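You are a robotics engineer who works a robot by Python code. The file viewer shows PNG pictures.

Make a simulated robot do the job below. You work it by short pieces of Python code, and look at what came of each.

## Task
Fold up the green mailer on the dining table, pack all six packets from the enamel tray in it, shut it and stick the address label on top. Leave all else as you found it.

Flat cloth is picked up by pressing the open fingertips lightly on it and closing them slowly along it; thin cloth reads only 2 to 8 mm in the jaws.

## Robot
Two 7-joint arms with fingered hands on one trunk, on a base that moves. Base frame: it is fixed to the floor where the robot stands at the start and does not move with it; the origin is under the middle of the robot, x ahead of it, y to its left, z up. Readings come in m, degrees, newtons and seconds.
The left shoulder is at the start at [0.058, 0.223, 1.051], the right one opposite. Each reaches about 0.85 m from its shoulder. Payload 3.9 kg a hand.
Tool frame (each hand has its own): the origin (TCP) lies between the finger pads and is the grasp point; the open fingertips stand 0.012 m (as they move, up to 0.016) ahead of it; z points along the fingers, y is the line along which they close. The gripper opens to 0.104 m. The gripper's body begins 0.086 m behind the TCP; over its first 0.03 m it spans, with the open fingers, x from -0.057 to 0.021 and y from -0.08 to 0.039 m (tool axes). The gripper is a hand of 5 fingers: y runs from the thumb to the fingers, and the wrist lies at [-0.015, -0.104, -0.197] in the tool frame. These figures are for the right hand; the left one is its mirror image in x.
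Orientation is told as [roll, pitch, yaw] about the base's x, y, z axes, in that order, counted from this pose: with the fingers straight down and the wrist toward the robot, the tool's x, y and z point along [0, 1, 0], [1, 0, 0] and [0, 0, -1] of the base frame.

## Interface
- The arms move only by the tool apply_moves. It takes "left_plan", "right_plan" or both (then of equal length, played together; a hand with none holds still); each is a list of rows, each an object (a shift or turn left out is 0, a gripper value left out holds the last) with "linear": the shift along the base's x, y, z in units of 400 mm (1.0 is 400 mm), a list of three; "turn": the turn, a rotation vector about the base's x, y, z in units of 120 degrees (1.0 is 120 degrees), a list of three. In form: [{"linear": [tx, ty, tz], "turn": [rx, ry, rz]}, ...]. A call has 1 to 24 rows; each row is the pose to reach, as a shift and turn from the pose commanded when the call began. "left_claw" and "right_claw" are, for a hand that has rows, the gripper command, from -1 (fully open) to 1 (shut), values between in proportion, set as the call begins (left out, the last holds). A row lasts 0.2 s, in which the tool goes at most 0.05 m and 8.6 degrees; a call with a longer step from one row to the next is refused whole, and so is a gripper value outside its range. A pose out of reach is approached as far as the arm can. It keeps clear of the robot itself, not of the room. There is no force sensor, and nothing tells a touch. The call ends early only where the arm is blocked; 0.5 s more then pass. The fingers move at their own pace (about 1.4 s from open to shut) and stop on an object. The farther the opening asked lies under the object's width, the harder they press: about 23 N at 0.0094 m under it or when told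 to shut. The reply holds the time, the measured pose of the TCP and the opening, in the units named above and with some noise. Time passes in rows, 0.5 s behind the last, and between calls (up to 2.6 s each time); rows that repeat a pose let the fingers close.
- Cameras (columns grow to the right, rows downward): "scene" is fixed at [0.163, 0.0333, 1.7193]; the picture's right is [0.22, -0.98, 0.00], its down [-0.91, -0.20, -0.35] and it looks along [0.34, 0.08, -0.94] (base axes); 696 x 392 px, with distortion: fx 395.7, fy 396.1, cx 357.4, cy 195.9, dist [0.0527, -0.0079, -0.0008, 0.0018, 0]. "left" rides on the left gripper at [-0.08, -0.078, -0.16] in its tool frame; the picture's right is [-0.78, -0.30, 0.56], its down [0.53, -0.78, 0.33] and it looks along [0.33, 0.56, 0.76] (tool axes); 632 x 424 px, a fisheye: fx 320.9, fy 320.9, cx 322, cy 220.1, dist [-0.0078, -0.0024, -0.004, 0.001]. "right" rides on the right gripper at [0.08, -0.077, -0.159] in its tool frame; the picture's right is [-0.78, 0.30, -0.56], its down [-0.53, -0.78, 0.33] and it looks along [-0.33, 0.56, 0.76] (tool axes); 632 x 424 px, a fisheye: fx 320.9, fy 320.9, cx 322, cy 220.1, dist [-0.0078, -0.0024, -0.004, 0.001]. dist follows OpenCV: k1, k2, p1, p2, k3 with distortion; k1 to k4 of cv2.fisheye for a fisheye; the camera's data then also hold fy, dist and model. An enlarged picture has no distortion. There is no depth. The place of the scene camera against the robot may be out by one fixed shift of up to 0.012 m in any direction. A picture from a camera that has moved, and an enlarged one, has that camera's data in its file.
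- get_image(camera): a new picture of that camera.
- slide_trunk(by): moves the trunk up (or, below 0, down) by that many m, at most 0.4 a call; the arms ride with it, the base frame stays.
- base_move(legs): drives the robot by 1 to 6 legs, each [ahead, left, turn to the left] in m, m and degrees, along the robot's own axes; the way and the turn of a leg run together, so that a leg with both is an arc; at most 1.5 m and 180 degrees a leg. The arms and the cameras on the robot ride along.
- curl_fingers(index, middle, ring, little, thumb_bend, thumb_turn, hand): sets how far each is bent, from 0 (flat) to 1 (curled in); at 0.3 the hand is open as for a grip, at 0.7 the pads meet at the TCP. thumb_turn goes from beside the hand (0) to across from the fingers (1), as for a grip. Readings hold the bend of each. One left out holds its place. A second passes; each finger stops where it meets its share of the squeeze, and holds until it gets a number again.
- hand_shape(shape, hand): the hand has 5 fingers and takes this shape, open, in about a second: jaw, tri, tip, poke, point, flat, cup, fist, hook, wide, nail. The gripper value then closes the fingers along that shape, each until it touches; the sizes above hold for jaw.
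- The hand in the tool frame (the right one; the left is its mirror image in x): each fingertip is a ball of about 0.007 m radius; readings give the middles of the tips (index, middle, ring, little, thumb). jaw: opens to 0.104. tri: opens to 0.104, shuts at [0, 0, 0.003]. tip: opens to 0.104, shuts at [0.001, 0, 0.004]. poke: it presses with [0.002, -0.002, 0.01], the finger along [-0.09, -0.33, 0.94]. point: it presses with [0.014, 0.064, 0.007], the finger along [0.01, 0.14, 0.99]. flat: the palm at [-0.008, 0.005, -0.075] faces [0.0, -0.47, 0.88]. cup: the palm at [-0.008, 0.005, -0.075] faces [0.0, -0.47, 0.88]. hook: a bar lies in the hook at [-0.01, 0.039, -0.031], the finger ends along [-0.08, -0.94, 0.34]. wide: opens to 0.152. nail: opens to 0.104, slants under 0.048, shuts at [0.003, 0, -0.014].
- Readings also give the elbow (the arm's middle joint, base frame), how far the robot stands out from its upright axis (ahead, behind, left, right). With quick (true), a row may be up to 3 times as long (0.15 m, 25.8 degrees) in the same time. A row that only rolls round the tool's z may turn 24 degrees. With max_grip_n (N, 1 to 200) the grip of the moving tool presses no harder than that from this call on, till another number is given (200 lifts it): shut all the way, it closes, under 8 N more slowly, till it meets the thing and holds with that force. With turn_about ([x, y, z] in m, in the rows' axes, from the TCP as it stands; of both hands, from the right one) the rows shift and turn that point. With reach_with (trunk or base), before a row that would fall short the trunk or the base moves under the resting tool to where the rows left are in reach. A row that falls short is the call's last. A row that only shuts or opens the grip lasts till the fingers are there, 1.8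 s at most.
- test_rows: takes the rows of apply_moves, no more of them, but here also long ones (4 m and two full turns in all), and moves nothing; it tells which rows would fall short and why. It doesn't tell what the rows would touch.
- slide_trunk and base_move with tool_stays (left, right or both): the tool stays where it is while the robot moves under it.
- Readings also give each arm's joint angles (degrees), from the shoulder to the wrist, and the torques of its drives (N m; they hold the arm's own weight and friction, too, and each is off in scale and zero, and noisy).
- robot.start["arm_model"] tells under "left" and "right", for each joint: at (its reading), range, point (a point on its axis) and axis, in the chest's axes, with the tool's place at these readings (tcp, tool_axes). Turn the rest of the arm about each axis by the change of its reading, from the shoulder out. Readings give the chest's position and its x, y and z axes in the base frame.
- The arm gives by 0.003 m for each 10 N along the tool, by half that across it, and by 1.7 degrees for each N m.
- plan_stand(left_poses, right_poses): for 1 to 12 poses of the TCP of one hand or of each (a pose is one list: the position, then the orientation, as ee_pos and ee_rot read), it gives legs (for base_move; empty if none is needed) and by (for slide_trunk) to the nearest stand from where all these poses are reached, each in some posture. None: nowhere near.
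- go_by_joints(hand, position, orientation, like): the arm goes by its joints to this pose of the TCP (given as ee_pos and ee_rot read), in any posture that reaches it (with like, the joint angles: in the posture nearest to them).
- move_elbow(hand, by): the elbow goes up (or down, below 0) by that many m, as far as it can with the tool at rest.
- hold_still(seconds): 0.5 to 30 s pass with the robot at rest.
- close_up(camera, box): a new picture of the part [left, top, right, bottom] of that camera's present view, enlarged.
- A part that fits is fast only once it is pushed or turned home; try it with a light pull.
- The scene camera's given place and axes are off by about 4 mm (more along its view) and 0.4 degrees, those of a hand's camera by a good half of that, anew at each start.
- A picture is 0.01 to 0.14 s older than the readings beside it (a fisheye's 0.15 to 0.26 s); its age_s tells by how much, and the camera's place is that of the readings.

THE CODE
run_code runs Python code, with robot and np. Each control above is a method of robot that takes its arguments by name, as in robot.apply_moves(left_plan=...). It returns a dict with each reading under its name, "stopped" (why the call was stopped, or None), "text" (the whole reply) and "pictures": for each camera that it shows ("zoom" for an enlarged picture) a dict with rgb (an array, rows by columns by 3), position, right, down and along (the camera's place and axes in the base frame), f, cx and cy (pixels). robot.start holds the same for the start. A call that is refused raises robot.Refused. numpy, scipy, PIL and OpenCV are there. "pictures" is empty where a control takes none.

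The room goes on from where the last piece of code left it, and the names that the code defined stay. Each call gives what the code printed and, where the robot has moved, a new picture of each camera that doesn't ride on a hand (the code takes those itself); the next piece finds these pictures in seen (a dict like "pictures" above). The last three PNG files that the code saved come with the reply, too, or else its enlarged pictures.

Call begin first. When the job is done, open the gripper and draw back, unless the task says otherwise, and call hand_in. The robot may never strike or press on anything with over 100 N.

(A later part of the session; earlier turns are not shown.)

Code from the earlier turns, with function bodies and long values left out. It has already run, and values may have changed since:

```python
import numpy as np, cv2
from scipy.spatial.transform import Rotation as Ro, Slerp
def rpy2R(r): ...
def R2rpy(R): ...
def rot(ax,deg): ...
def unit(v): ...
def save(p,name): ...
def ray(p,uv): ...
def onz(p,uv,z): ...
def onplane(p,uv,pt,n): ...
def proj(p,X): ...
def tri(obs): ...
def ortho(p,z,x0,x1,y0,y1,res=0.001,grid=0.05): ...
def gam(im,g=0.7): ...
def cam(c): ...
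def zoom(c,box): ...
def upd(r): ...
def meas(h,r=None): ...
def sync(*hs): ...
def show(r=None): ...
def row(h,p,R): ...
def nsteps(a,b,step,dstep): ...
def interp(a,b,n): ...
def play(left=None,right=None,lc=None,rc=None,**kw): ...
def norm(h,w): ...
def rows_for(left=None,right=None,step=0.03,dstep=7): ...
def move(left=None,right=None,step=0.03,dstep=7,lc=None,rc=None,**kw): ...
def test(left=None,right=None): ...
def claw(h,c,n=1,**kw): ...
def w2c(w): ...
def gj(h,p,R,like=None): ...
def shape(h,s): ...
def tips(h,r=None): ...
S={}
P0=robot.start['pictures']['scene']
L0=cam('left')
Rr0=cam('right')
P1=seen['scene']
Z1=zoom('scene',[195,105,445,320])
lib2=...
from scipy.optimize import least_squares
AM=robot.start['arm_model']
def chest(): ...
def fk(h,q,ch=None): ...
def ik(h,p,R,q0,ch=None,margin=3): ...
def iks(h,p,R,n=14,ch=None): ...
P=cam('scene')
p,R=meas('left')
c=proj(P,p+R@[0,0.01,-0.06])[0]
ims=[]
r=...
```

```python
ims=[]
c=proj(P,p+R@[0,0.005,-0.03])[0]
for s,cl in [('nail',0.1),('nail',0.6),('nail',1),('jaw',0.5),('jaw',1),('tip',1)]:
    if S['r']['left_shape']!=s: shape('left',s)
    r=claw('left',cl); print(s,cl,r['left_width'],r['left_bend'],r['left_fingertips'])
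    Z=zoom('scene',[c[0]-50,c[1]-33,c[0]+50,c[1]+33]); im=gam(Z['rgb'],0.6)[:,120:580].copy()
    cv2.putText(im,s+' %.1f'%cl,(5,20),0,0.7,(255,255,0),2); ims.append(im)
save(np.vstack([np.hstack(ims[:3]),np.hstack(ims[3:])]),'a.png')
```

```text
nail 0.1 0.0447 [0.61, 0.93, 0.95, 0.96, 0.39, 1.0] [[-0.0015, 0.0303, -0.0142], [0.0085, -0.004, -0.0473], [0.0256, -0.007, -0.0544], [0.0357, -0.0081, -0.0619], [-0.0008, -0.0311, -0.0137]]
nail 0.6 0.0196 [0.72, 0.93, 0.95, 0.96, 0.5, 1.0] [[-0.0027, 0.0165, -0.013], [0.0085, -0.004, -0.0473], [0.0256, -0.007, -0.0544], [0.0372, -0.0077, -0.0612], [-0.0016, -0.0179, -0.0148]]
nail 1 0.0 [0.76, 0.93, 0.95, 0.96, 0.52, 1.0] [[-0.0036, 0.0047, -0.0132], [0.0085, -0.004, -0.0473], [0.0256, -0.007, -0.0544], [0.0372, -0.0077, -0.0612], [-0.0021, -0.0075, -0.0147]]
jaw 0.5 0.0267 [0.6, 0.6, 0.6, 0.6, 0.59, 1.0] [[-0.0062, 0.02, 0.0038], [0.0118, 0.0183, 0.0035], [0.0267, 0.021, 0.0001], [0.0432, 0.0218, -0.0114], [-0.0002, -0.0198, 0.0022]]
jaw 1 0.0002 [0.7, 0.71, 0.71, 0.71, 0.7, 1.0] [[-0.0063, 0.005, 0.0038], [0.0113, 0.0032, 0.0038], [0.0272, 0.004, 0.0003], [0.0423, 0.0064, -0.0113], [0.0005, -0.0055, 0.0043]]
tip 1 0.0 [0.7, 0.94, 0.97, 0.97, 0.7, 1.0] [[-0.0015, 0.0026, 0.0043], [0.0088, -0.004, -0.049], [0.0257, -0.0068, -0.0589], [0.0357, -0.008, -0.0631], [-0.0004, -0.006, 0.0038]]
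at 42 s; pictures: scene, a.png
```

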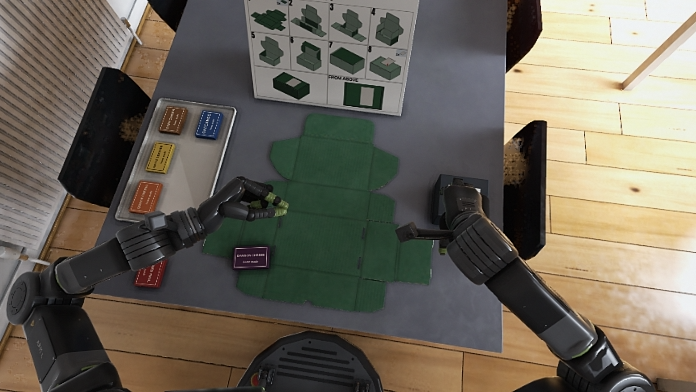

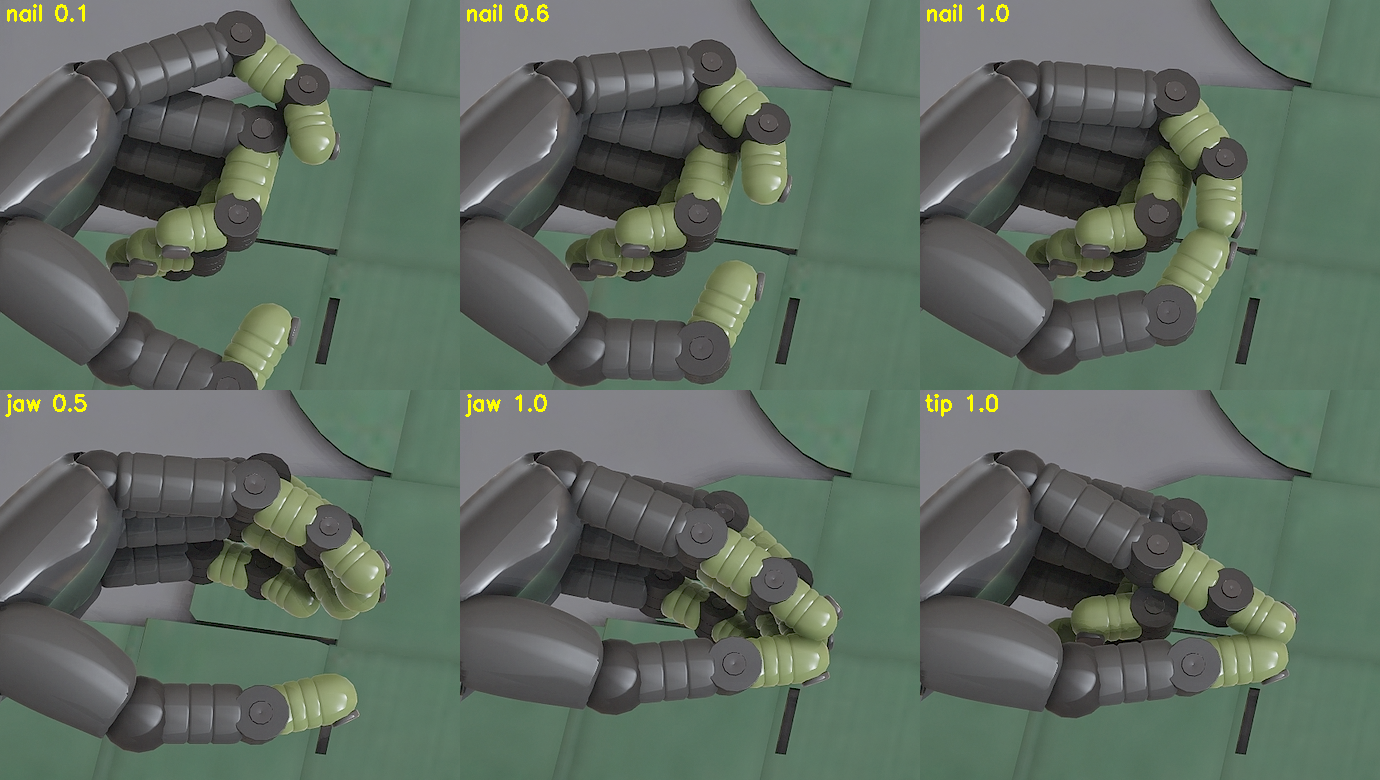

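```python
lib3=r'''
def camof(h):
    p,R=meas(h); s=1 if h=='right' else -1
    c=CAMT[h]
    return dict(position=p+R@c[0],right=R@c[1],down=R@c[2],along=R@c[3],f=320.9,fy=320.9,cx=322.,cy=220.1,dist=np.array([-0.0078,-0.0024,-0.004,0.001]),model='fisheye')
def look(c,X,half=60,asp=None):
    p=P0 if c=='scene' else camof(c); W,H=(696,392) if c=='scene' else (632,424)
    u,v=proj(p,X)[0]; hv=half*(0.56 if c=='scene' else 0.67) if asp is None else half*asp
    u=np.clip(u,half,W-half); v=np.clip(v,hv,H-hv)
    return zoom(c,[u-half,v-hv,u+half,v+hv])
def upright(p):
    # turn a pinhole picture so that world up is up
    a=np.degrees(np.arctan2(p['right'][2],-p['down'][2])); im=p['rgb']; H,W=im.shape[:2]
    return cv2.warpAffine(im,cv2.getRotationMatrix2D((W/2,H/2),a,1),(W,H))
def mark(p,X,col=(255,0,0),g=0.7,r=3,im=None):
    im=gam(p['rgb'],g).copy() if im is None else im
    for u,v in proj(p,X):
        if abs(u)<5000 and abs(v)<5000: cv2.circle(im,(int(round(u)),int(round(v))),r,col,1)
    return im
'''
open('lib3.py','w').write(lib3); exec(lib3)
CAMT={}
for h,pc in(('left',L0),('right',Rr0)):
    p,R=meas(h,robot.start); CAMT[h]=[R.T@(pc['position']-p)]+[R.T@pc[k] for k in('right','down','along')]
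print(CAMT)
shape('left','jaw')
move(left=([0.36,0.36,0.90],[0,0,4.5]),right=([0.38,0.02,0.90],[0,0,4.5]),step=0.04,lc=-1); show()
La=cam('left'); Ra=cam('right')
save(np.hstack([gam(La['rgb']),gam(Ra['rgb'])]),'a.png')
Lz=look('left',[0.38,0.18,0.752],130); Rz=look('right',[0.38,0.18,0.752],130)
save(gam(Lz['rgb']),'b.png'); save(gam(Rz['rgb']),'c.png'); print(Lz['f'],Lz['rgb'].shape,Lz['cx'],Lz['cy'])
```

```text
{'left': [array([-0.08  , -0.0765, -0.1602]), array([-0.7774, -0.2972,  0.5545]), array([ 0.5346, -0.7765,  0.3334]), array([0.3315, 0.5555, 0.7626])], 'right': [array([ 0.0803, -0.0797, -0.1582]), array([-0.7771,  0.294 , -0.5565]), array([-0.534 , -0.7759,  0.3358]), array([-0.3331,  0.5582,  0.76  ])]}
left [0.3601 0.3588 0.8995] [0.1, 0.0, 4.5] w 0.0949 err [ 0.1 -1.2 -0.5] 0.1 q [83.2, 52.6, -60.1, 132.6, 57.2, -98.3, 69.2] elb [0.1515, 0.6366, 0.9999]
right [0.3781 0.0189 0.9002] [0.0, 0.2, 4.3] w 0.1037 err [-1.9 -1.1  0.2] 0.3 q [88.5, 49.1, -66.4, 133.2, -122.2, 98.8, -105.0] elb [0.2425, -0.2927, 1.0139]
t 45.8 stopped None
440.7 (632, 632, 3) -69.5 355.2
at 46 s; pictures: scene, a.png, b.png, c.png
```

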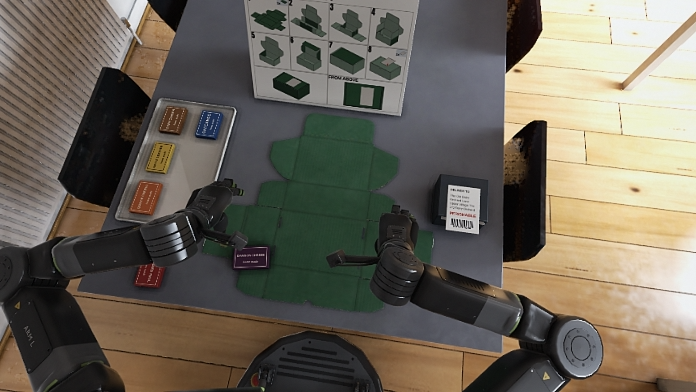

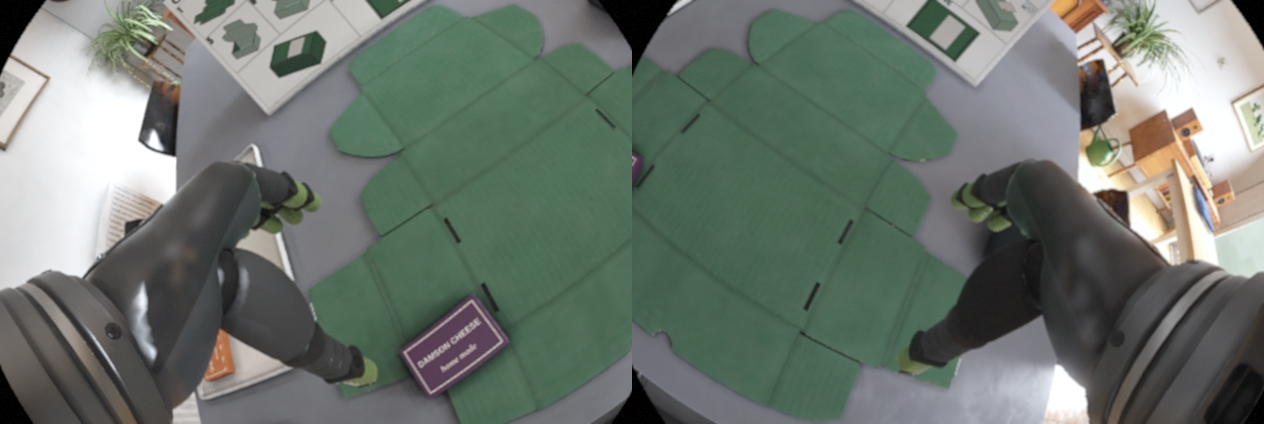

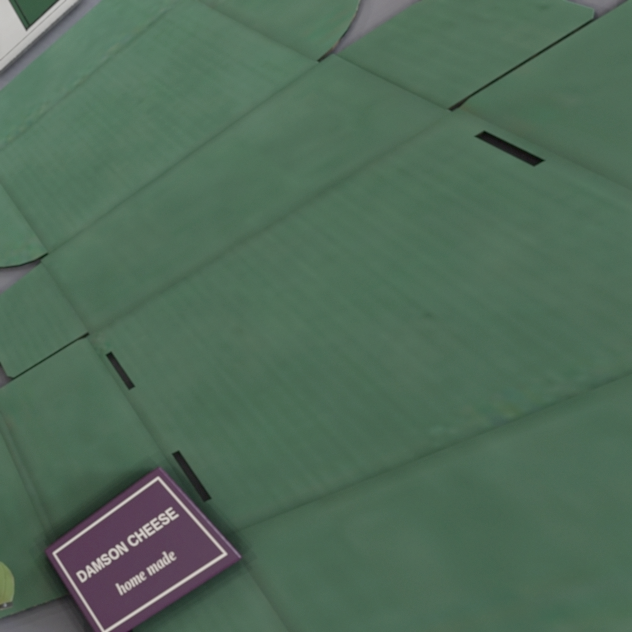

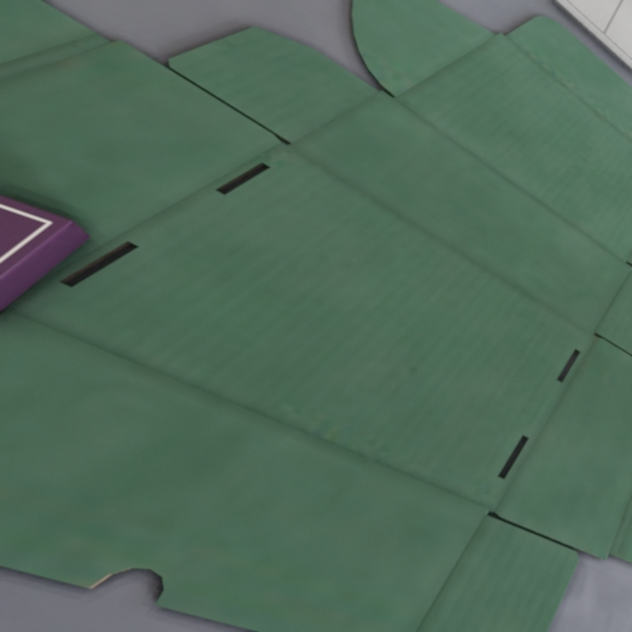

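```python
print(S['r']['left_bend'],S['r']['left_fingertips'])
BL=tri([(Lz,(120.5,370.5)),(Rz,(243.5,178.5))]);FL=tri([(Lz,(192,476)),(Rz,(99.5,264.5))]);BR=tri([(Lz,(510,148)),(Rz,(569,365.5))])
print(BL,FL,BR)
for z in (0.75,0.755):
  print(z); print(onz(Lz,[(120.5,370.5),(192,476),(510,148)],z)); print(onz(Rz,[(243.5,178.5),(99.5,264.5),(569,365.5),(513.5,457)],z)); print(onz(Z1,[(275,212),(263.5,265.5),(426.5,233),(419,287)],z))
a=look('left',[0.30,0.33,0.76],60); b=look('right',[0.23,0.13,0.752],45); c=look('right',[0.40,-0.09,0.752],45)
save(gam(a['rgb']),'a.png'); save(gam(b['rgb']),'b.png'); save(gam(c['rgb']),'c.png')
```

```text
[0.31, 0.3, 0.3, 0.3, 0.34, 0.97] [[-0.0059, 0.0582, 0.0036], [0.0111, 0.059, 0.0035], [0.0272, 0.0593, 0.0002], [0.0432, 0.057, -0.0188], [0.0001, -0.0592, 0.0016]]
(array([0.4074, 0.2873, 0.7599]), [0.0002, 0.0002]) (array([0.3322, 0.2813, 0.7595]), [0.0007, 0.0007]) (array([0.4202, 0.0788, 0.7696]), [0.0001, 0.0001])
0.75
[[0.4115 0.2878 0.75  ]
 [0.3328 0.2815 0.75  ]
 [0.4289 0.0658 0.75  ]]
[[0.4109 0.2937 0.75  ]
 [0.3341 0.2873 0.75  ]
 [0.429  0.0778 0.75  ]
 [0.3525 0.0716 0.75  ]]
[[0.4072 0.2891 0.75  ]
 [0.3305 0.2828 0.75  ]
 [0.4235 0.0752 0.75  ]
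 [0.3477 0.0692 0.75  ]]
0.755
[[0.4096 0.2876 0.755 ]
 [0.3321 0.2814 0.755 ]
 [0.4266 0.0692 0.755 ]]
[[0.409  0.2905 0.755 ]
 [0.3335 0.2842 0.755 ]
 [0.4268 0.0781 0.755 ]
 [0.3516 0.072  0.755 ]]
[[0.4059 0.2878 0.755 ]
 [0.3296 0.2815 0.755 ]
 [0.4222 0.0749 0.755 ]
 [0.3468 0.069  0.755 ]]
at 48 s; pictures: a.png, b.png, c.png
```

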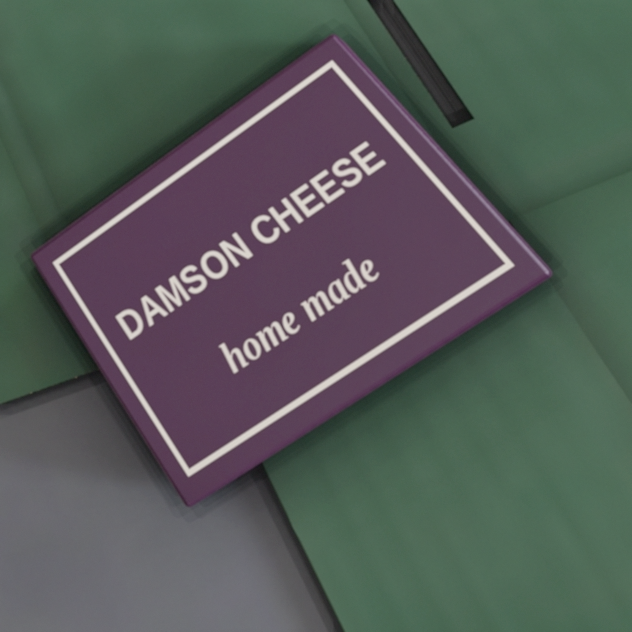

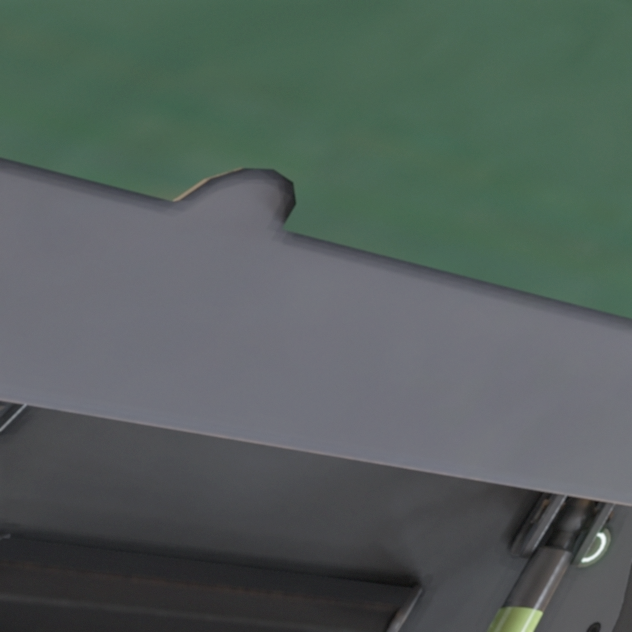

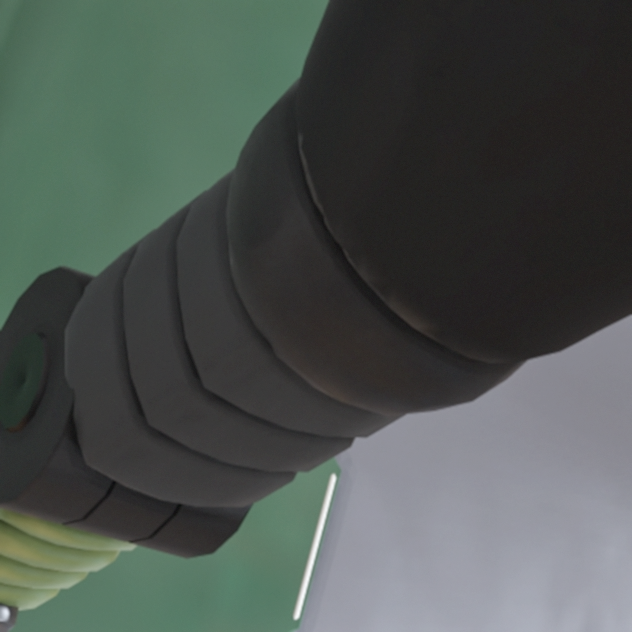

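```python
lib4=r'''
def jac(h,q=None):
    q=np.array(S['r'][h+'_joint angles'] if q is None else q,float); a,B,_=fk(h,q); J=np.zeros((6,7))
    for i in range(7):
        d=q.copy(); d[i]+=0.01; a2,B2,_=fk(h,d); J[:3,i]=(a2-a)/np.radians(.01); J[3:,i]=Ro.from_matrix(B2@B.T).as_rotvec()/np.radians(.01)
    return J
def tq(h): return np.array(S['r'][h+'_joint torques'],float)
def force(h,t0):
    # force that the hand puts on the world, rough
    return np.linalg.lstsq(jac(h)[:3].T,tq(h)-t0,rcond=None)[0]
'''
open('lib4.py','w').write(lib4); exec(lib4)
shape('right','poke')
move(right=[([0.38,0.10,0.86],[0,0,15]),([0.38,0.12,0.785],[0,0,15])],left=([0.36,0.40,0.92],None),step=0.025); show()
move(right=([0.38,0.12,0.78],None)); t0=tq('right')
for z in np.arange(0.778,0.755,-0.002):
    move(right=([0.38,0.12,z],None)); F=force('right',t0); tp=tips('right')[0]
    print(round(z,4),meas('right')[0],tp,S['r']['right_fingertips'][0],F.round(1))
    if F[2]<-5 or tp[2]-(z-0.004)>0.004: break
```

```text
left [0.3592 0.3992 0.92  ] [0.1, 0.0, 4.5] w 0.0949 err [-0.8 -0.8  0. ] 0.1 q [84.9, 59.9, -57.5, 131.2, 62.7, -94.7, 63.1] elb [0.1204, 0.6568, 1.0163]
right [0.3781 0.1207 0.7854] [0.1, -0.2, 15.0] w 0.0 err [-1.9  0.7  0.4] 0.2 q [77.9, 34.2, -80.7, 125.1, -142.8, 88.6, -104.3] elb [0.2775, -0.2239, 0.9465]
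t 54.2 stopped None
0.778 [0.3781 0.1194 0.7789] [0.3785 0.1221 0.7761] [0.0025, 0.0011, 0.0028] [ 0.6 -0.4 -0.1]
0.776 [0.3784 0.1182 0.7771] [0.3788 0.1209 0.7743] [0.0025, 0.0011, 0.0028] [-0.5 -0.5  0.9]
0.774 [0.3781 0.1196 0.774 ] [0.3785 0.1223 0.7712] [0.0025, 0.0011, 0.0028] [ 0.9  2.7 -1.3]
0.772 [0.3783 0.1196 0.7738] [0.378  0.121  0.7709] [0.0014, 0.0001, 0.0029] [-0.9 -1.5 -1.2]
0.77 [0.3803 0.1195 0.7738] [0.3787 0.1214 0.7702] [0.0022, -0.0011, 0.0036] [-0.7 -0.6 -5. ]
at 58 s; pictures: scene
```

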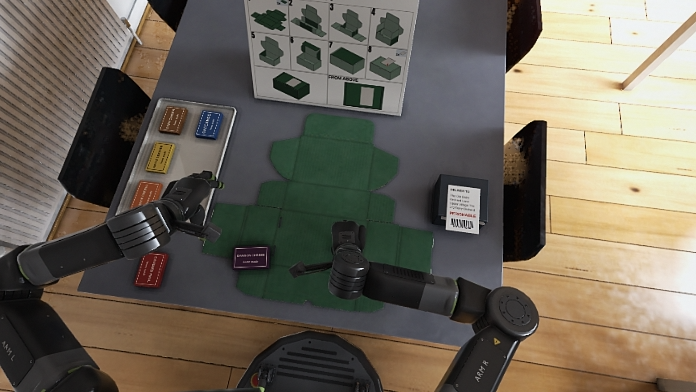

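```python
def probe(h,xy,z0,z1,dz=0.0015,fi=0,R=None):
    move(**{h:([xy[0],xy[1],z0+0.003],R)}); move(**{h:([xy[0],xy[1],z0],None)}); t0=tq(h); out=[]
    for z in np.arange(z0-dz,z1,-dz):
        move(**{h:([xy[0],xy[1],z],None)}); F=force(h,t0); tp=tips(h)[fi]
        out.append((round(z,4),round(meas(h)[0][2],4),round(tp[2],4),round(F[2],1)))
        if F[2]<-4.5 or meas(h)[0][2]-z>0.004: break
    print([tuple(float(v) for v in o) for o in out]); move(**{h:([xy[0],xy[1],z0+0.01],None)})
move(right=([0.38,0.12,0.80],None))
move(right=([0.29,-0.06,0.80],None))
probe('right',(0.29,-0.06),0.778,0.755)
probe('right',(0.385,-0.085),0.782,0.755)
move(right=([0.33,-0.12,0.86],None)); show()
```

```text
[(0.7765, 0.7778, 0.7744, 1.4), (0.775, 0.776, 0.7726, 1.3), (0.7735, 0.7745, 0.7711, 0.9), (0.772, 0.7723, 0.7705, -1.0), (0.7705, 0.7722, 0.7702, -3.0), (0.769, 0.7721, 0.7701, -7.2)]
[(0.7805, 0.7812, 0.7788, 2.1), (0.779, 0.7812, 0.7788, 1.1), (0.7775, 0.7778, 0.7754, 0.6), (0.776, 0.7765, 0.7741, 1.1), (0.7745, 0.7755, 0.7731, 0.1), (0.773, 0.773, 0.7706, 1.5), (0.7715, 0.7728, 0.7704, 0.2), (0.77, 0.7726, 0.7702, -5.2)]
left [0.3593 0.3988 0.921 ] [0.1, 0.0, 4.5] w 0.0949 err [-0.7 -1.2  1. ] 0.1 q [84.8, 59.8, -57.6, 131.0, 62.6, -94.6, 63.0] elb [0.1208, 0.6586, 1.0146]
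right [ 0.3617 -0.0506  0.8584] [0.2, -0.2, 15.1] w 0.0 err [31.7 69.4 -1.6] 0.3 q [84.1, 71.0, -71.3, 137.7, -121.2, 75.2, -122.5] elb [0.1429, -0.3685, 1.0244]
t 75.3 stopped None
at 75 s; pictures: scene
```

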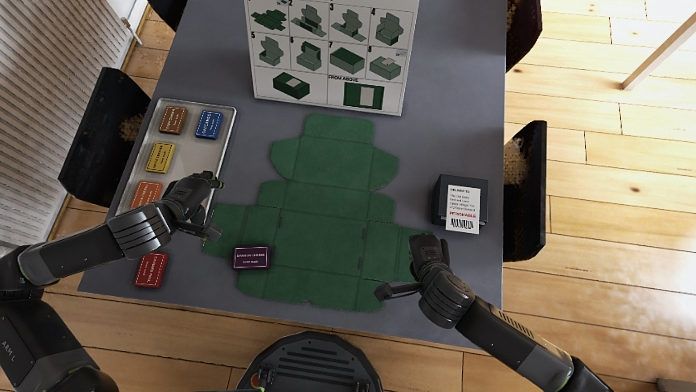

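```python
sync()
print(test(right=([0.29,-0.06,0.80],None)))
STD=set(robot.start.keys())
def notes(r):
    return [l for l in r['text'].split('\n') if l.split(':')[0] not in STD]
def play(left=None,right=None,lc=None,rc=None,**kw):
    P={h:v for h,v in(('left',left),('right',right)) if v}
    n=len(next(iter(P.values())))
    for i in range(0,n,24):
        a={h+'_plan':[row(h,*q) for q in v[i:i+24]] for h,v in P.items()}
        if lc is not None: a['left_claw']=lc
        if rc is not None: a['right_claw']=rc
        r=upd(robot.apply_moves(**a,**kw)); nt=notes(r)
        if nt: print('NOTE',nt)
        err=max(np.linalg.norm(meas(h)[0]-v[i:i+24][-1][0]) for h,v in P.items())
        if r['stopped'] or any('short' in l or 'reach' in l for l in nt):
            sync(*P); show(); raise RuntimeError('stopped/short: %s err %.4f'%(r['stopped'],err))
        for h,v in P.items():
            q=v[i:i+24][-1]; S[h]=(np.array(q[0],float),q[1])
        if err>0.015: show(); raise RuntimeError('large error %.4f'%err)
    return r
move(right=([0.38,-0.03,0.90],None))
r=upd(robot.slide_trunk(by=0.12)); sync(); print(r['text'])
```

```text
right hand would fall short: row 1 (row 1: joint 4 at its end (1 is at the shoulder); short by 0.047 m and 0.0 degrees; the last pose is in reach with the trunk moved by 0.05 m; with reach_with the robot looks for a place from which the rows are in reach)
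right fingertips at the last pose, as now bent (base frame): [[0.291, -0.06, 0.799], [0.29, -0.072, 0.849], [0.291, -0.088, 0.858], [0.294, -0.1, 0.863], [0.287, -0.056, 0.843]]
NOTE ["right joints allow a turn about the tool's z of: [320.0, -30.0]"]
time_s: 80.3
left_ee_pos: [0.3603, 0.3994, 1.0384]
left_ee_rot: [0.0, 0.2, 4.5]
left_width: 0.0949
left_shape: jaw
left_bend: [0.31, 0.3, 0.3, 0.3, 0.34, 0.97]
left_fingertips: [[-0.0059, 0.0582, 0.0036], [0.0111, 0.059, 0.0035], [0.0272, 0.0593, 0.0002], [0.0432, 0.057, -0.0188], [0.0001, -0.0592, 0.0016]]
left_joint angles: [63.7, 50.7, -43.2, 123.5, 54.3, -100.0, 53.2]
left_joint torques: [10.0, 3.36, 6.25, 1.25, -0.71, 0.27, 0.12]
left_elbow: [0.1078, 0.6259, 1.0897]
right_ee_pos: [0.3818, -0.0335, 1.0207]
right_ee_rot: [0.2, 0.2, 15.0]
right_width: 0.0
right_shape: poke
right_bend: [0.71, 0.93, 0.95, 0.96, 1.0, 1.0]
right_fingertips: [[0.0013, 0.0, 0.0033], [-0.0093, -0.0043, -0.0473], [-0.0246, -0.0069, -0.0563], [-0.0375, -0.0082, -0.0615], [0.0074, -0.0029, -0.0412]]
right_joint angles: [72.7, 58.7, -59.0, 125.4, -118.8, 84.0, -129.6]
right_joint torques: [11.48, 2.64, 7.48, 0.24, -0.53, -0.74, -0.02]
right_elbow: [0.1592, -0.3337, 1.1282]
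trunk travel left (down, up): [-0.295, 0.097]
robot x, y, heading: [-0.0762, 0.1433, 4.2]
stands out: [0.53, 0.37, 0.546, 0.568]
chest position: [-0.0946, 0.1407, 1.1827]
chest axes: [[0.9965, 0.0753, -0.0356], [-0.0754, 0.9972, 0.0], [0.0355, 0.0027, 0.9994]]
at 80 s; pictures: scene
```

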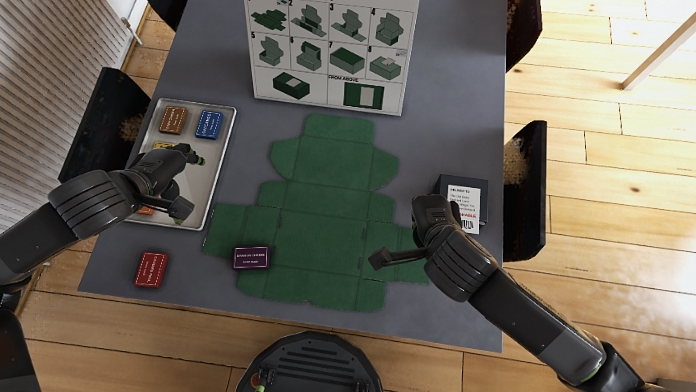

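```python
def notes(r):
    return [l for l in r['text'].split('\n') if l.split(':')[0] not in STD and 'joints allow' not in l]
print(test(right=([0.28,-0.06,0.77],None)))
move(right=([0.28,-0.06,0.80],None),step=0.04); show()
probe('right',(0.28,-0.06),0.776,0.755,dz=0.001)
move(right=([0.28,-0.06,0.80],None)); move(right=([0.385,-0.075,0.80],None))
probe('right',(0.385,-0.075),0.778,0.755,dz=0.001)
move(right=([0.385,-0.075,0.83],None)); show()
```

```text
every row is in reach
right fingertips at the last pose, as now bent (base frame): [[0.279, -0.057, 0.768], [0.278, -0.069, 0.818], [0.28, -0.085, 0.827], [0.282, -0.097, 0.832], [0.275, -0.053, 0.812]]
left [0.3595 0.3982 1.0416] [0.0, 0.2, 4.4] w 0.0949 err [-0.8 -1.2  3.2] 0.1 q [63.9, 50.7, -43.2, 123.5, 54.4, -100.1, 53.3] elb [0.1089, 0.6233, 1.0918]
right [ 0.2809 -0.0585  0.8005] [0.2, 0.1, 15.0] w 0.0 err [0.9 1.5 0.5] 0.1 q [37.8, 69.1, -73.7, 133.2, -162.2, 59.3, -112.0] elb [0.0674, -0.3716, 1.075]
t 84.3 stopped None
[(0.775, 0.7762, 0.7729, -0.7), (0.774, 0.7753, 0.772, -1.6), (0.773, 0.7731, 0.7698, -0.7), (0.772, 0.7724, 0.7691, 0.6), (0.771, 0.7719, 0.7686, -1.3), (0.77, 0.7711, 0.7678, -1.1), (0.769, 0.7709, 0.7676, -2.1), (0.768, 0.7698, 0.7663, -4.1), (0.767, 0.7697, 0.7662, -4.3), (0.766, 0.7705, 0.767, -6.6)]
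[(0.777, 0.7792, 0.7757, -2.7), (0.776, 0.7786, 0.7751, -2.8), (0.775, 0.7778, 0.7743, -2.7), (0.774, 0.7757, 0.7722, -1.8), (0.773, 0.7741, 0.7706, -3.1), (0.772, 0.7725, 0.769, -1.5), (0.771, 0.7728, 0.7695, -1.9), (0.77, 0.7725, 0.7692, -3.7), (0.769, 0.7726, 0.7693, -7.3)]
left [0.3596 0.399  1.0401] [0.0, 0.2, 4.4] w 0.0949 err [-0.7 -0.4  1.7] 0.1 q [63.9, 50.7, -43.2, 123.5, 54.4, -100.1, 53.3] elb [0.1041, 0.6244, 1.0904]
right [ 0.3848 -0.0744  0.832 ] [0.1, 0.1, 15.1] w 0.0 err [-0.2  0.6  2. ] 0.2 q [24.0, 53.5, -35.4, 117.8, -144.0, 67.5, -144.6] elb [0.0728, -0.3269, 0.9957]
t 103.9 stopped None
at 104 s; pictures: scene
```

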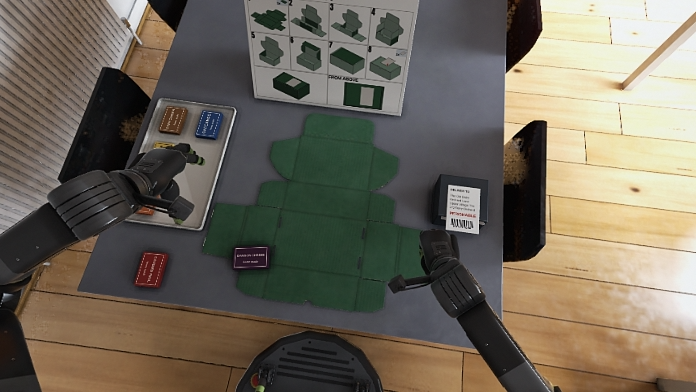

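```python
def trim(*hs,n=3):
    hs=hs or('left','right'); L={h:[] for h in hs}
    for i in range(n):
        upd(robot.hold_still(seconds=0.5))
        for h in hs: L[h].append(meas(h))
    for h in hs: S[h]=(np.mean([l[0] for l in L[h]],0),Ro.from_matrix([l[1] for l in L[h]]).mean().as_matrix())
trim()
ZT=0.760
La_d=a
Zd=look('scene',[0.305,0.33,0.78],35); save(gam(Zd['rgb']),'a.png')
for z in (0.778,0.783,0.788): print(onz(La_d,[(335,36),(552,272),(189,506),(32,257)],z))
Zt=zoom('scene',[100,90,250,300]); save(gam(Zt['rgb']),'b.png')
```

```text
[[0.3389 0.2934 0.778 ]
 [0.2873 0.2794 0.778 ]
 [0.2658 0.3608 0.778 ]
 [0.3177 0.3746 0.778 ]]
[[0.338  0.293  0.783 ]
 [0.2873 0.2792 0.783 ]
 [0.2662 0.3592 0.783 ]
 [0.3172 0.3728 0.783 ]]
[[0.3372 0.2926 0.788 ]
 [0.2873 0.2791 0.788 ]
 [0.2666 0.3577 0.788 ]
 [0.3167 0.371  0.788 ]]
at 108 s; pictures: scene, a.png, b.png
```

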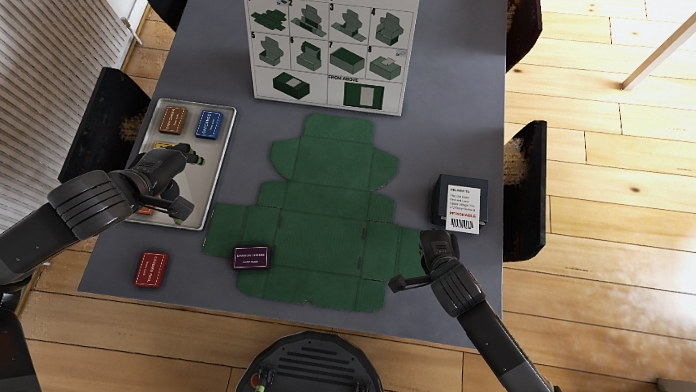

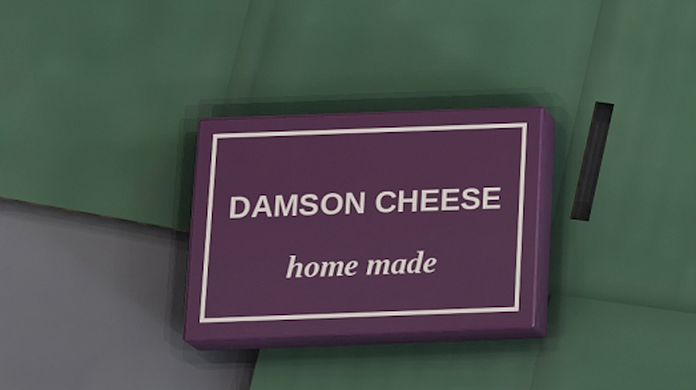

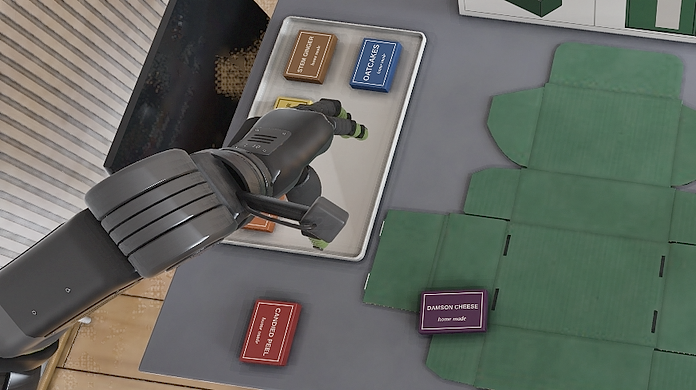

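```python
SC=np.array([0.003,0.001,0])
print(onz(P1,[(160,99),(237,108),(200,229),(115,219)],0.775)+SC)
print(onz(P1,[(172,120),(208,123),(159,157),(145,197),(149,269)],0.783)+SC)
print(test(left=[([0.302,0.326,0.86],[0,0,15]),([0.302,0.326,0.777],[0,0,15]),([0.46,0.53,0.85],[0,0,-85]),([0.46,0.53,0.777],[0,0,-85])]))
move(left=([0.302,0.326,0.84],[0,0,15.2]),right=([0.36,-0.05,0.92],None),lc=w2c(0.085),step=0.04); show()
move(left=([0.302,0.326,0.80],None)); p=cam('left'); save(gam(p['rgb']),'a.png'); print(tips('left'))
```

```text
[[0.6736 0.7069 0.775 ]
 [0.6938 0.4924 0.775 ]
 [0.3443 0.4701 0.775 ]
 [0.3244 0.6799 0.775 ]]
[[0.6145 0.6455 0.783 ]
 [0.6272 0.5492 0.783 ]
 [0.5034 0.6369 0.783 ]
 [0.392  0.6277 0.783 ]
 [0.2264 0.5467 0.783 ]]
left hand would fall short: row 4 (row 4: the arm is stretched; short by 0.004 m and 0.0 degrees; the last pose is in reach with the trunk moved by -0.1 m; with reach_with the robot looks for a place from which the rows are in reach)
left fingertips at the last pose, as now bent (base frame): [[0.459, 0.472, 0.774], [0.476, 0.472, 0.773], [0.494, 0.473, 0.777], [0.508, 0.477, 0.796], [0.455, 0.589, 0.776]]
left [0.3025 0.3251 0.841 ] [0.2, -0.3, 15.2] w 0.0842 err [ 0.5 -0.9  1. ] 0.4 q [40.1, 42.1, -63.3, 128.9, 16.4, -96.6, 78.1] elb [0.0746, 0.5831, 0.9827]
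right [ 0.3607 -0.0494  0.9202] [0.2, 0.1, 15.1] w 0.0 err [0.7 0.6 0.2] 0.0 q [33.0, 53.0, -32.9, 129.2, -137.6, 84.1, -139.5] elb [0.0998, -0.3253, 1.0103]
t 112.1 stopped None
[[0.352  0.3351 0.7951]
 [0.3477 0.3516 0.7947]
 [0.3433 0.3682 0.798 ]
 [0.34   0.3824 0.8148]
 [0.2531 0.3146 0.7952]]
at 113 s; pictures: scene, a.png
```

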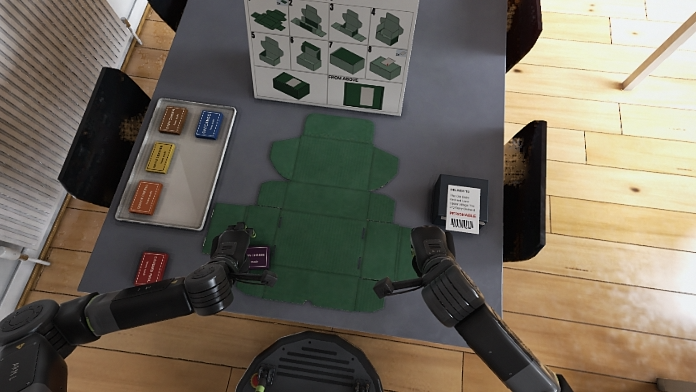

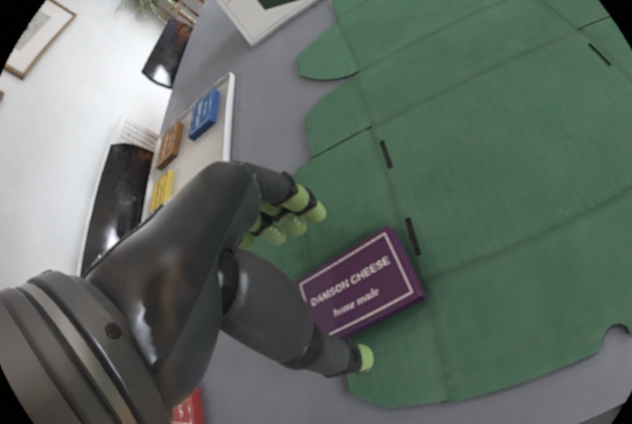

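```python
move(left=([0.302,0.324,0.778],None),step=0.01)
claw('left',1,max_grip_n=10); show(); print(S['r']['left_fingertips'])
move(left=([0.302,0.324,0.84],None),step=0.015); show()
p=cam('left'); save(gam(p['rgb']),'a.png')
```

```text
left [0.3006 0.3245 0.7796] [0.2, -0.3, 15.2] w 0.0504 err [-1.4  0.5  1.6] 0.4 q [34.2, 41.5, -66.5, 122.1, 8.9, -88.0, 79.6] elb [0.0547, 0.5799, 0.9659]
right [ 0.3606 -0.0494  0.9202] [0.2, 0.1, 15.1] w 0.0 err [0.6 0.6 0.2] 0.0 q [33.0, 53.0, -32.9, 129.2, -137.6, 84.1, -139.5] elb [0.0998, -0.3253, 1.0103]
t 115.7 stopped None
[[-0.0063, 0.0316, 0.0031], [0.0114, 0.0325, 0.0035], [0.028, 0.0306, 0.0015], [0.043, 0.03, -0.0111], [-0.0011, -0.0327, 0.0025]]
left [0.3016 0.3237 0.8422] [0.2, -0.3, 15.2] w 0.0493 err [-0.4 -0.3  2.2] 0.4 q [39.6, 42.1, -62.9, 129.3, 16.2, -97.0, 77.9] elb [0.0748, 0.5849, 0.9813]
right [ 0.3608 -0.0494  0.9202] [0.2, 0.1, 15.1] w 0.0 err [0.8 0.6 0.2] 0.0 q [33.1, 53.0, -32.9, 129.2, -137.6, 84.1, -139.4] elb [0.0998, -0.3253, 1.0103]
t 117.2 stopped None
at 117 s; pictures: scene, a.png
```

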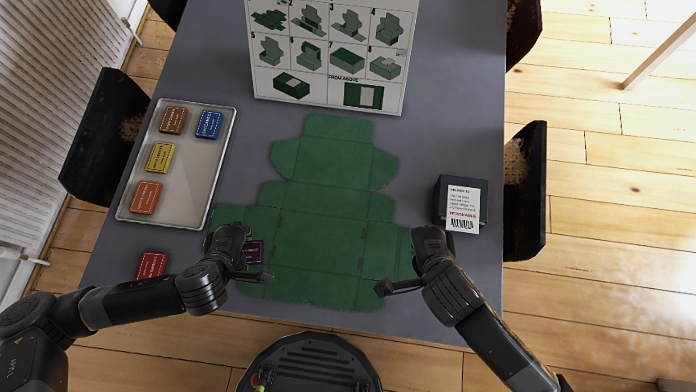

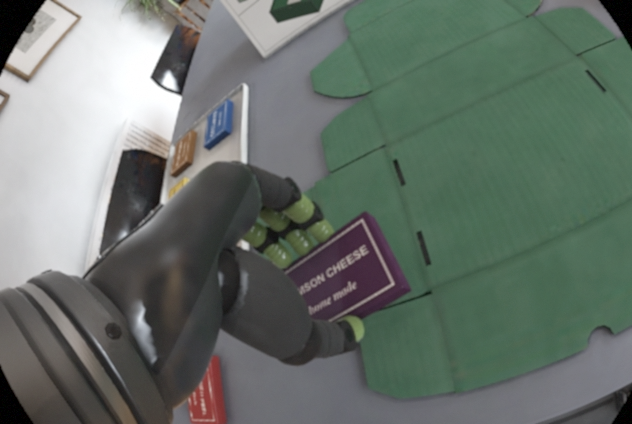

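```python
move(left=[([0.47,0.538,0.84],[0,0,4.5]),([0.47,0.538,0.79],None)],step=0.03)
t0=tq('left')
for z in (0.785,0.782,0.780,0.778):
    move(left=([0.47,0.538,z],None)); F=force('left',t0); print(z,meas('left')[0],F.round(1))
    if F[2]<-4: break
claw('left',w2c(0.08),n=3)
move(left=([0.47,0.538,0.86],None),step=0.02); show()
p=cam('left'); save(gam(p['rgb']),'a.png')
```

```text
0.785 [0.4692 0.5386 0.7866] [ 3.3 -0.2 -2.9]
0.782 [0.4699 0.5384 0.7799] [ 2.2 -0.4 -2.5]
0.78 [0.4708 0.5387 0.7823] [ 4.2 -0.2 -4.1]
left [0.4689 0.5385 0.8605] [0.1, -0.1, 4.6] w 0.081 err [-1.1  0.5  0.5] 0.2 q [52.7, 54.2, -53.7, 86.8, 50.3, -58.3, 30.3] elb [0.0749, 0.6323, 1.0599]
right [ 0.3598 -0.0481  0.9199] [0.2, 0.1, 15.1] w 0.0 err [-0.2  1.9 -0.1] 0.0 q [33.1, 53.0, -32.9, 129.2, -137.6, 84.1, -139.5] elb [0.0998, -0.3253, 1.0103]
t 125.5 stopped None
at 126 s; pictures: scene, a.png
```

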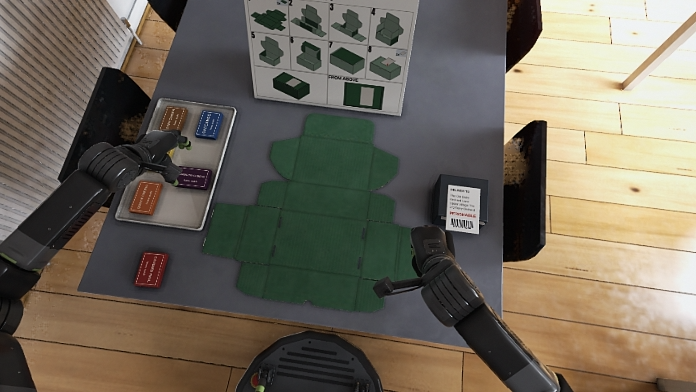

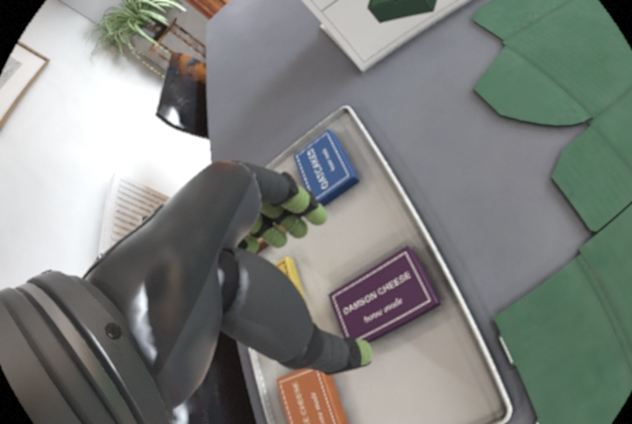

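```python
move(right=([0.33,-0.22,1.0],[0,0,15]),left=([0.42,0.56,0.95],None),step=0.04)
def scz(box):
    p=zoom('scene',box); p['position']=p['position']+SC; return p
MO=np.array([0.3776,0.1785,0.760]); MY=4.65
def W(u,v=None,w=None):
    a=np.array(u if v is None else [u,v,w],float); return MO+a@rot('z',MY).T
def Mi(X): return (np.array(X,float)-MO)@rot('z',MY)
def orthoM(ps,w,u0,u1,v0,v1,res=0.0005,grid=0.02):
    us=np.arange(u1,u0,-res); vs=np.arange(v1,v0,-res); V,U=np.meshgrid(vs,us)
    X=W(np.stack([U,V,np.full_like(U,w)],-1).reshape(-1,3)); out=np.zeros((len(us),len(vs),3),np.uint8)
    for p in ps:
        uv=proj(p,X).reshape(len(us),len(vs),2).astype(np.float32); H,Wd=p['rgb'].shape[:2]
        ok=(uv[...,0]>1)&(uv[...,0]<Wd-2)&(uv[...,1]>1)&(uv[...,1]<H-2)
        out[ok]=cv2.remap(p['rgb'],uv[...,0],uv[...,1],cv2.INTER_CUBIC)[ok]
    out=gam(out,0.7).copy()
    if grid:
        for u in np.arange(np.ceil(u0/grid),u1/grid)*grid:
            y=int(round((u1-u)/res)); cv2.line(out,(0,y),(8,y),(255,255,0),1); cv2.putText(out,'%d'%round(u*1000),(10,y+4),0,0.35,(255,255,0),1)
        for v in np.arange(np.ceil(v0/grid),v1/grid)*grid:
            x=int(round((v1-v)/res)); cv2.line(out,(x,0),(x,8),(255,255,0),1); cv2.putText(out,'%d'%round(v*1000),(x-10,20),0,0.35,(255,255,0),1)
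    return out
ps=[scz([x,y,x+140,y+79]) for x in (190,305) for y in (105,175,245)]
save(orthoM(ps,0.003,-0.18,0.40,-0.30,0.30),'a.png')
```

```text
at 128 s; pictures: scene, a.png
```

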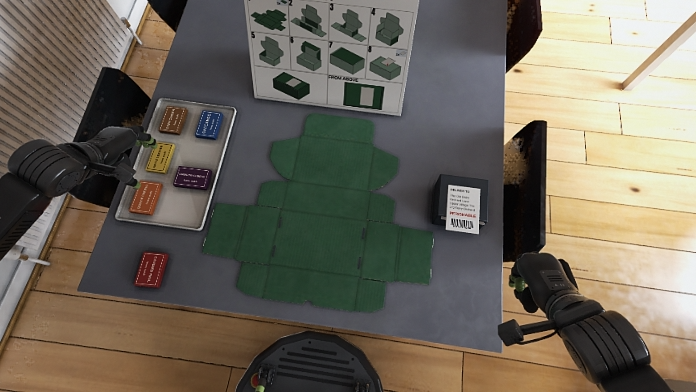

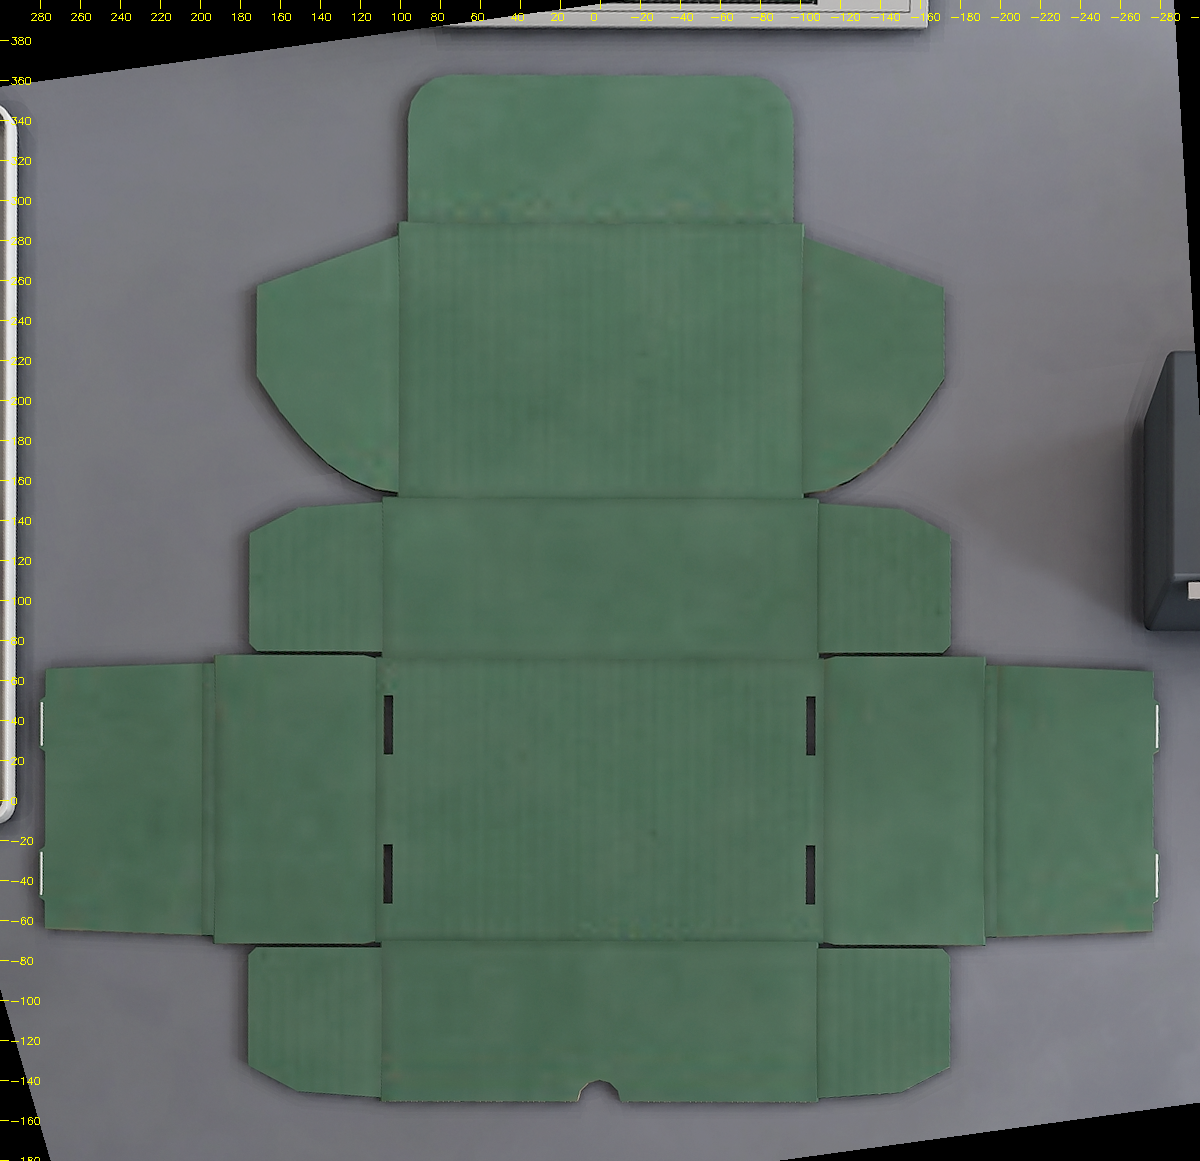

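```python
def curl(h,**k): return upd(robot.curl_fingers(hand=h,**k))
shape('left','point')
move(left=([0.36,0.22,1.05],[-75,0,4.5]),step=0.04)
p,R=meas('left'); c=proj(P0,p+R@[0,0.02,-0.065])[0]
ims=[]
for k in [dict(index=0),dict(index=0.15),dict(index=0,middle=0),dict(index=0,middle=1,thumb_turn=0,thumb_bend=1),dict(index=0.45,thumb_turn=0.3,thumb_bend=1),dict(index=0,thumb_turn=0.7,thumb_bend=1)]:
    r=curl('left',**k); print(k,r['left_bend'],r['left_fingertips'])
    Z=scz([c[0]-75,c[1]-60,c[0]+75,c[1]+60]); im=mark(Z,tips('left'),g=0.6)
    # grid of tool frame at x=0
    for y in np.arange(-0.1,0.101,0.02):
        for z in np.arange(-0.18,0.021,0.02):
            u,v=proj(Z,p+R@[0,y,z])[0]; cv2.circle(im,(int(u),int(v)),2 if abs(y)>1e-6 and abs(z)>1e-6 else 3,(0,255,255) if abs(y)>1e-6 and abs(z)>1e-6 else (255,255,0),-1)
    im=im[:,120:580].copy(); ims.append(im)
save(np.vstack([np.hstack(ims[:3]),np.hstack(ims[3:])]),'a.png')
```

```text
{'index': 0} [0.16, 1.0, 1.0, 1.0, 0.99, 0.87] [[-0.0098, 0.0796, -0.0092], [0.0093, -0.0072, -0.0568], [0.0248, -0.0093, -0.0635], [0.0371, -0.01, -0.0671], [-0.0182, 0.0306, -0.0269]]
{'index': 0.15} [0.14, 1.0, 1.0, 1.0, 0.99, 0.87] [[-0.0078, 0.0799, -0.0082], [0.0093, -0.0072, -0.0568], [0.0248, -0.0093, -0.0635], [0.0371, -0.01, -0.0671], [-0.0182, 0.0306, -0.0269]]
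{'index': 0, 'middle': 0} [0.13, 0.92, 1.0, 1.0, 0.99, 0.87] [[-0.0102, 0.0802, -0.0095], [0.0101, -0.0062, -0.045], [0.0248, -0.0093, -0.0635], [0.0371, -0.01, -0.0671], [-0.0182, 0.0306, -0.0269]]
{'index': 0, 'middle': 1, 'thumb_turn': 0, 'thumb_bend': 1} [0.12, 0.99, 1.0, 1.0, 1.0, 0.85] [[-0.0097, 0.0826, -0.0106], [0.0099, -0.0072, -0.0562], [0.0248, -0.0093, -0.0635], [0.0371, -0.01, -0.0671], [-0.0204, 0.035, -0.0331]]
{'index': 0.45, 'thumb_turn': 0.3, 'thumb_bend': 1} [0.3, 1.0, 1.0, 1.0, 1.0, 0.84] [[-0.0072, 0.059, 0.0028], [0.0091, -0.0074, -0.0574], [0.0248, -0.0093, -0.0635], [0.0371, -0.01, -0.0671], [-0.0195, 0.0342, -0.0359]]
{'index': 0, 'thumb_turn': 0.7, 'thumb_bend': 1} [0.24, 1.0, 1.0, 1.0, 1.0, 0.84] [[-0.009, 0.0678, -0.0011], [0.0091, -0.0074, -0.0574], [0.0248, -0.0093, -0.0635], [0.0371, -0.01, -0.0671], [-0.0204, 0.0353, -0.0374]]
at 141 s; pictures: scene, a.png
```

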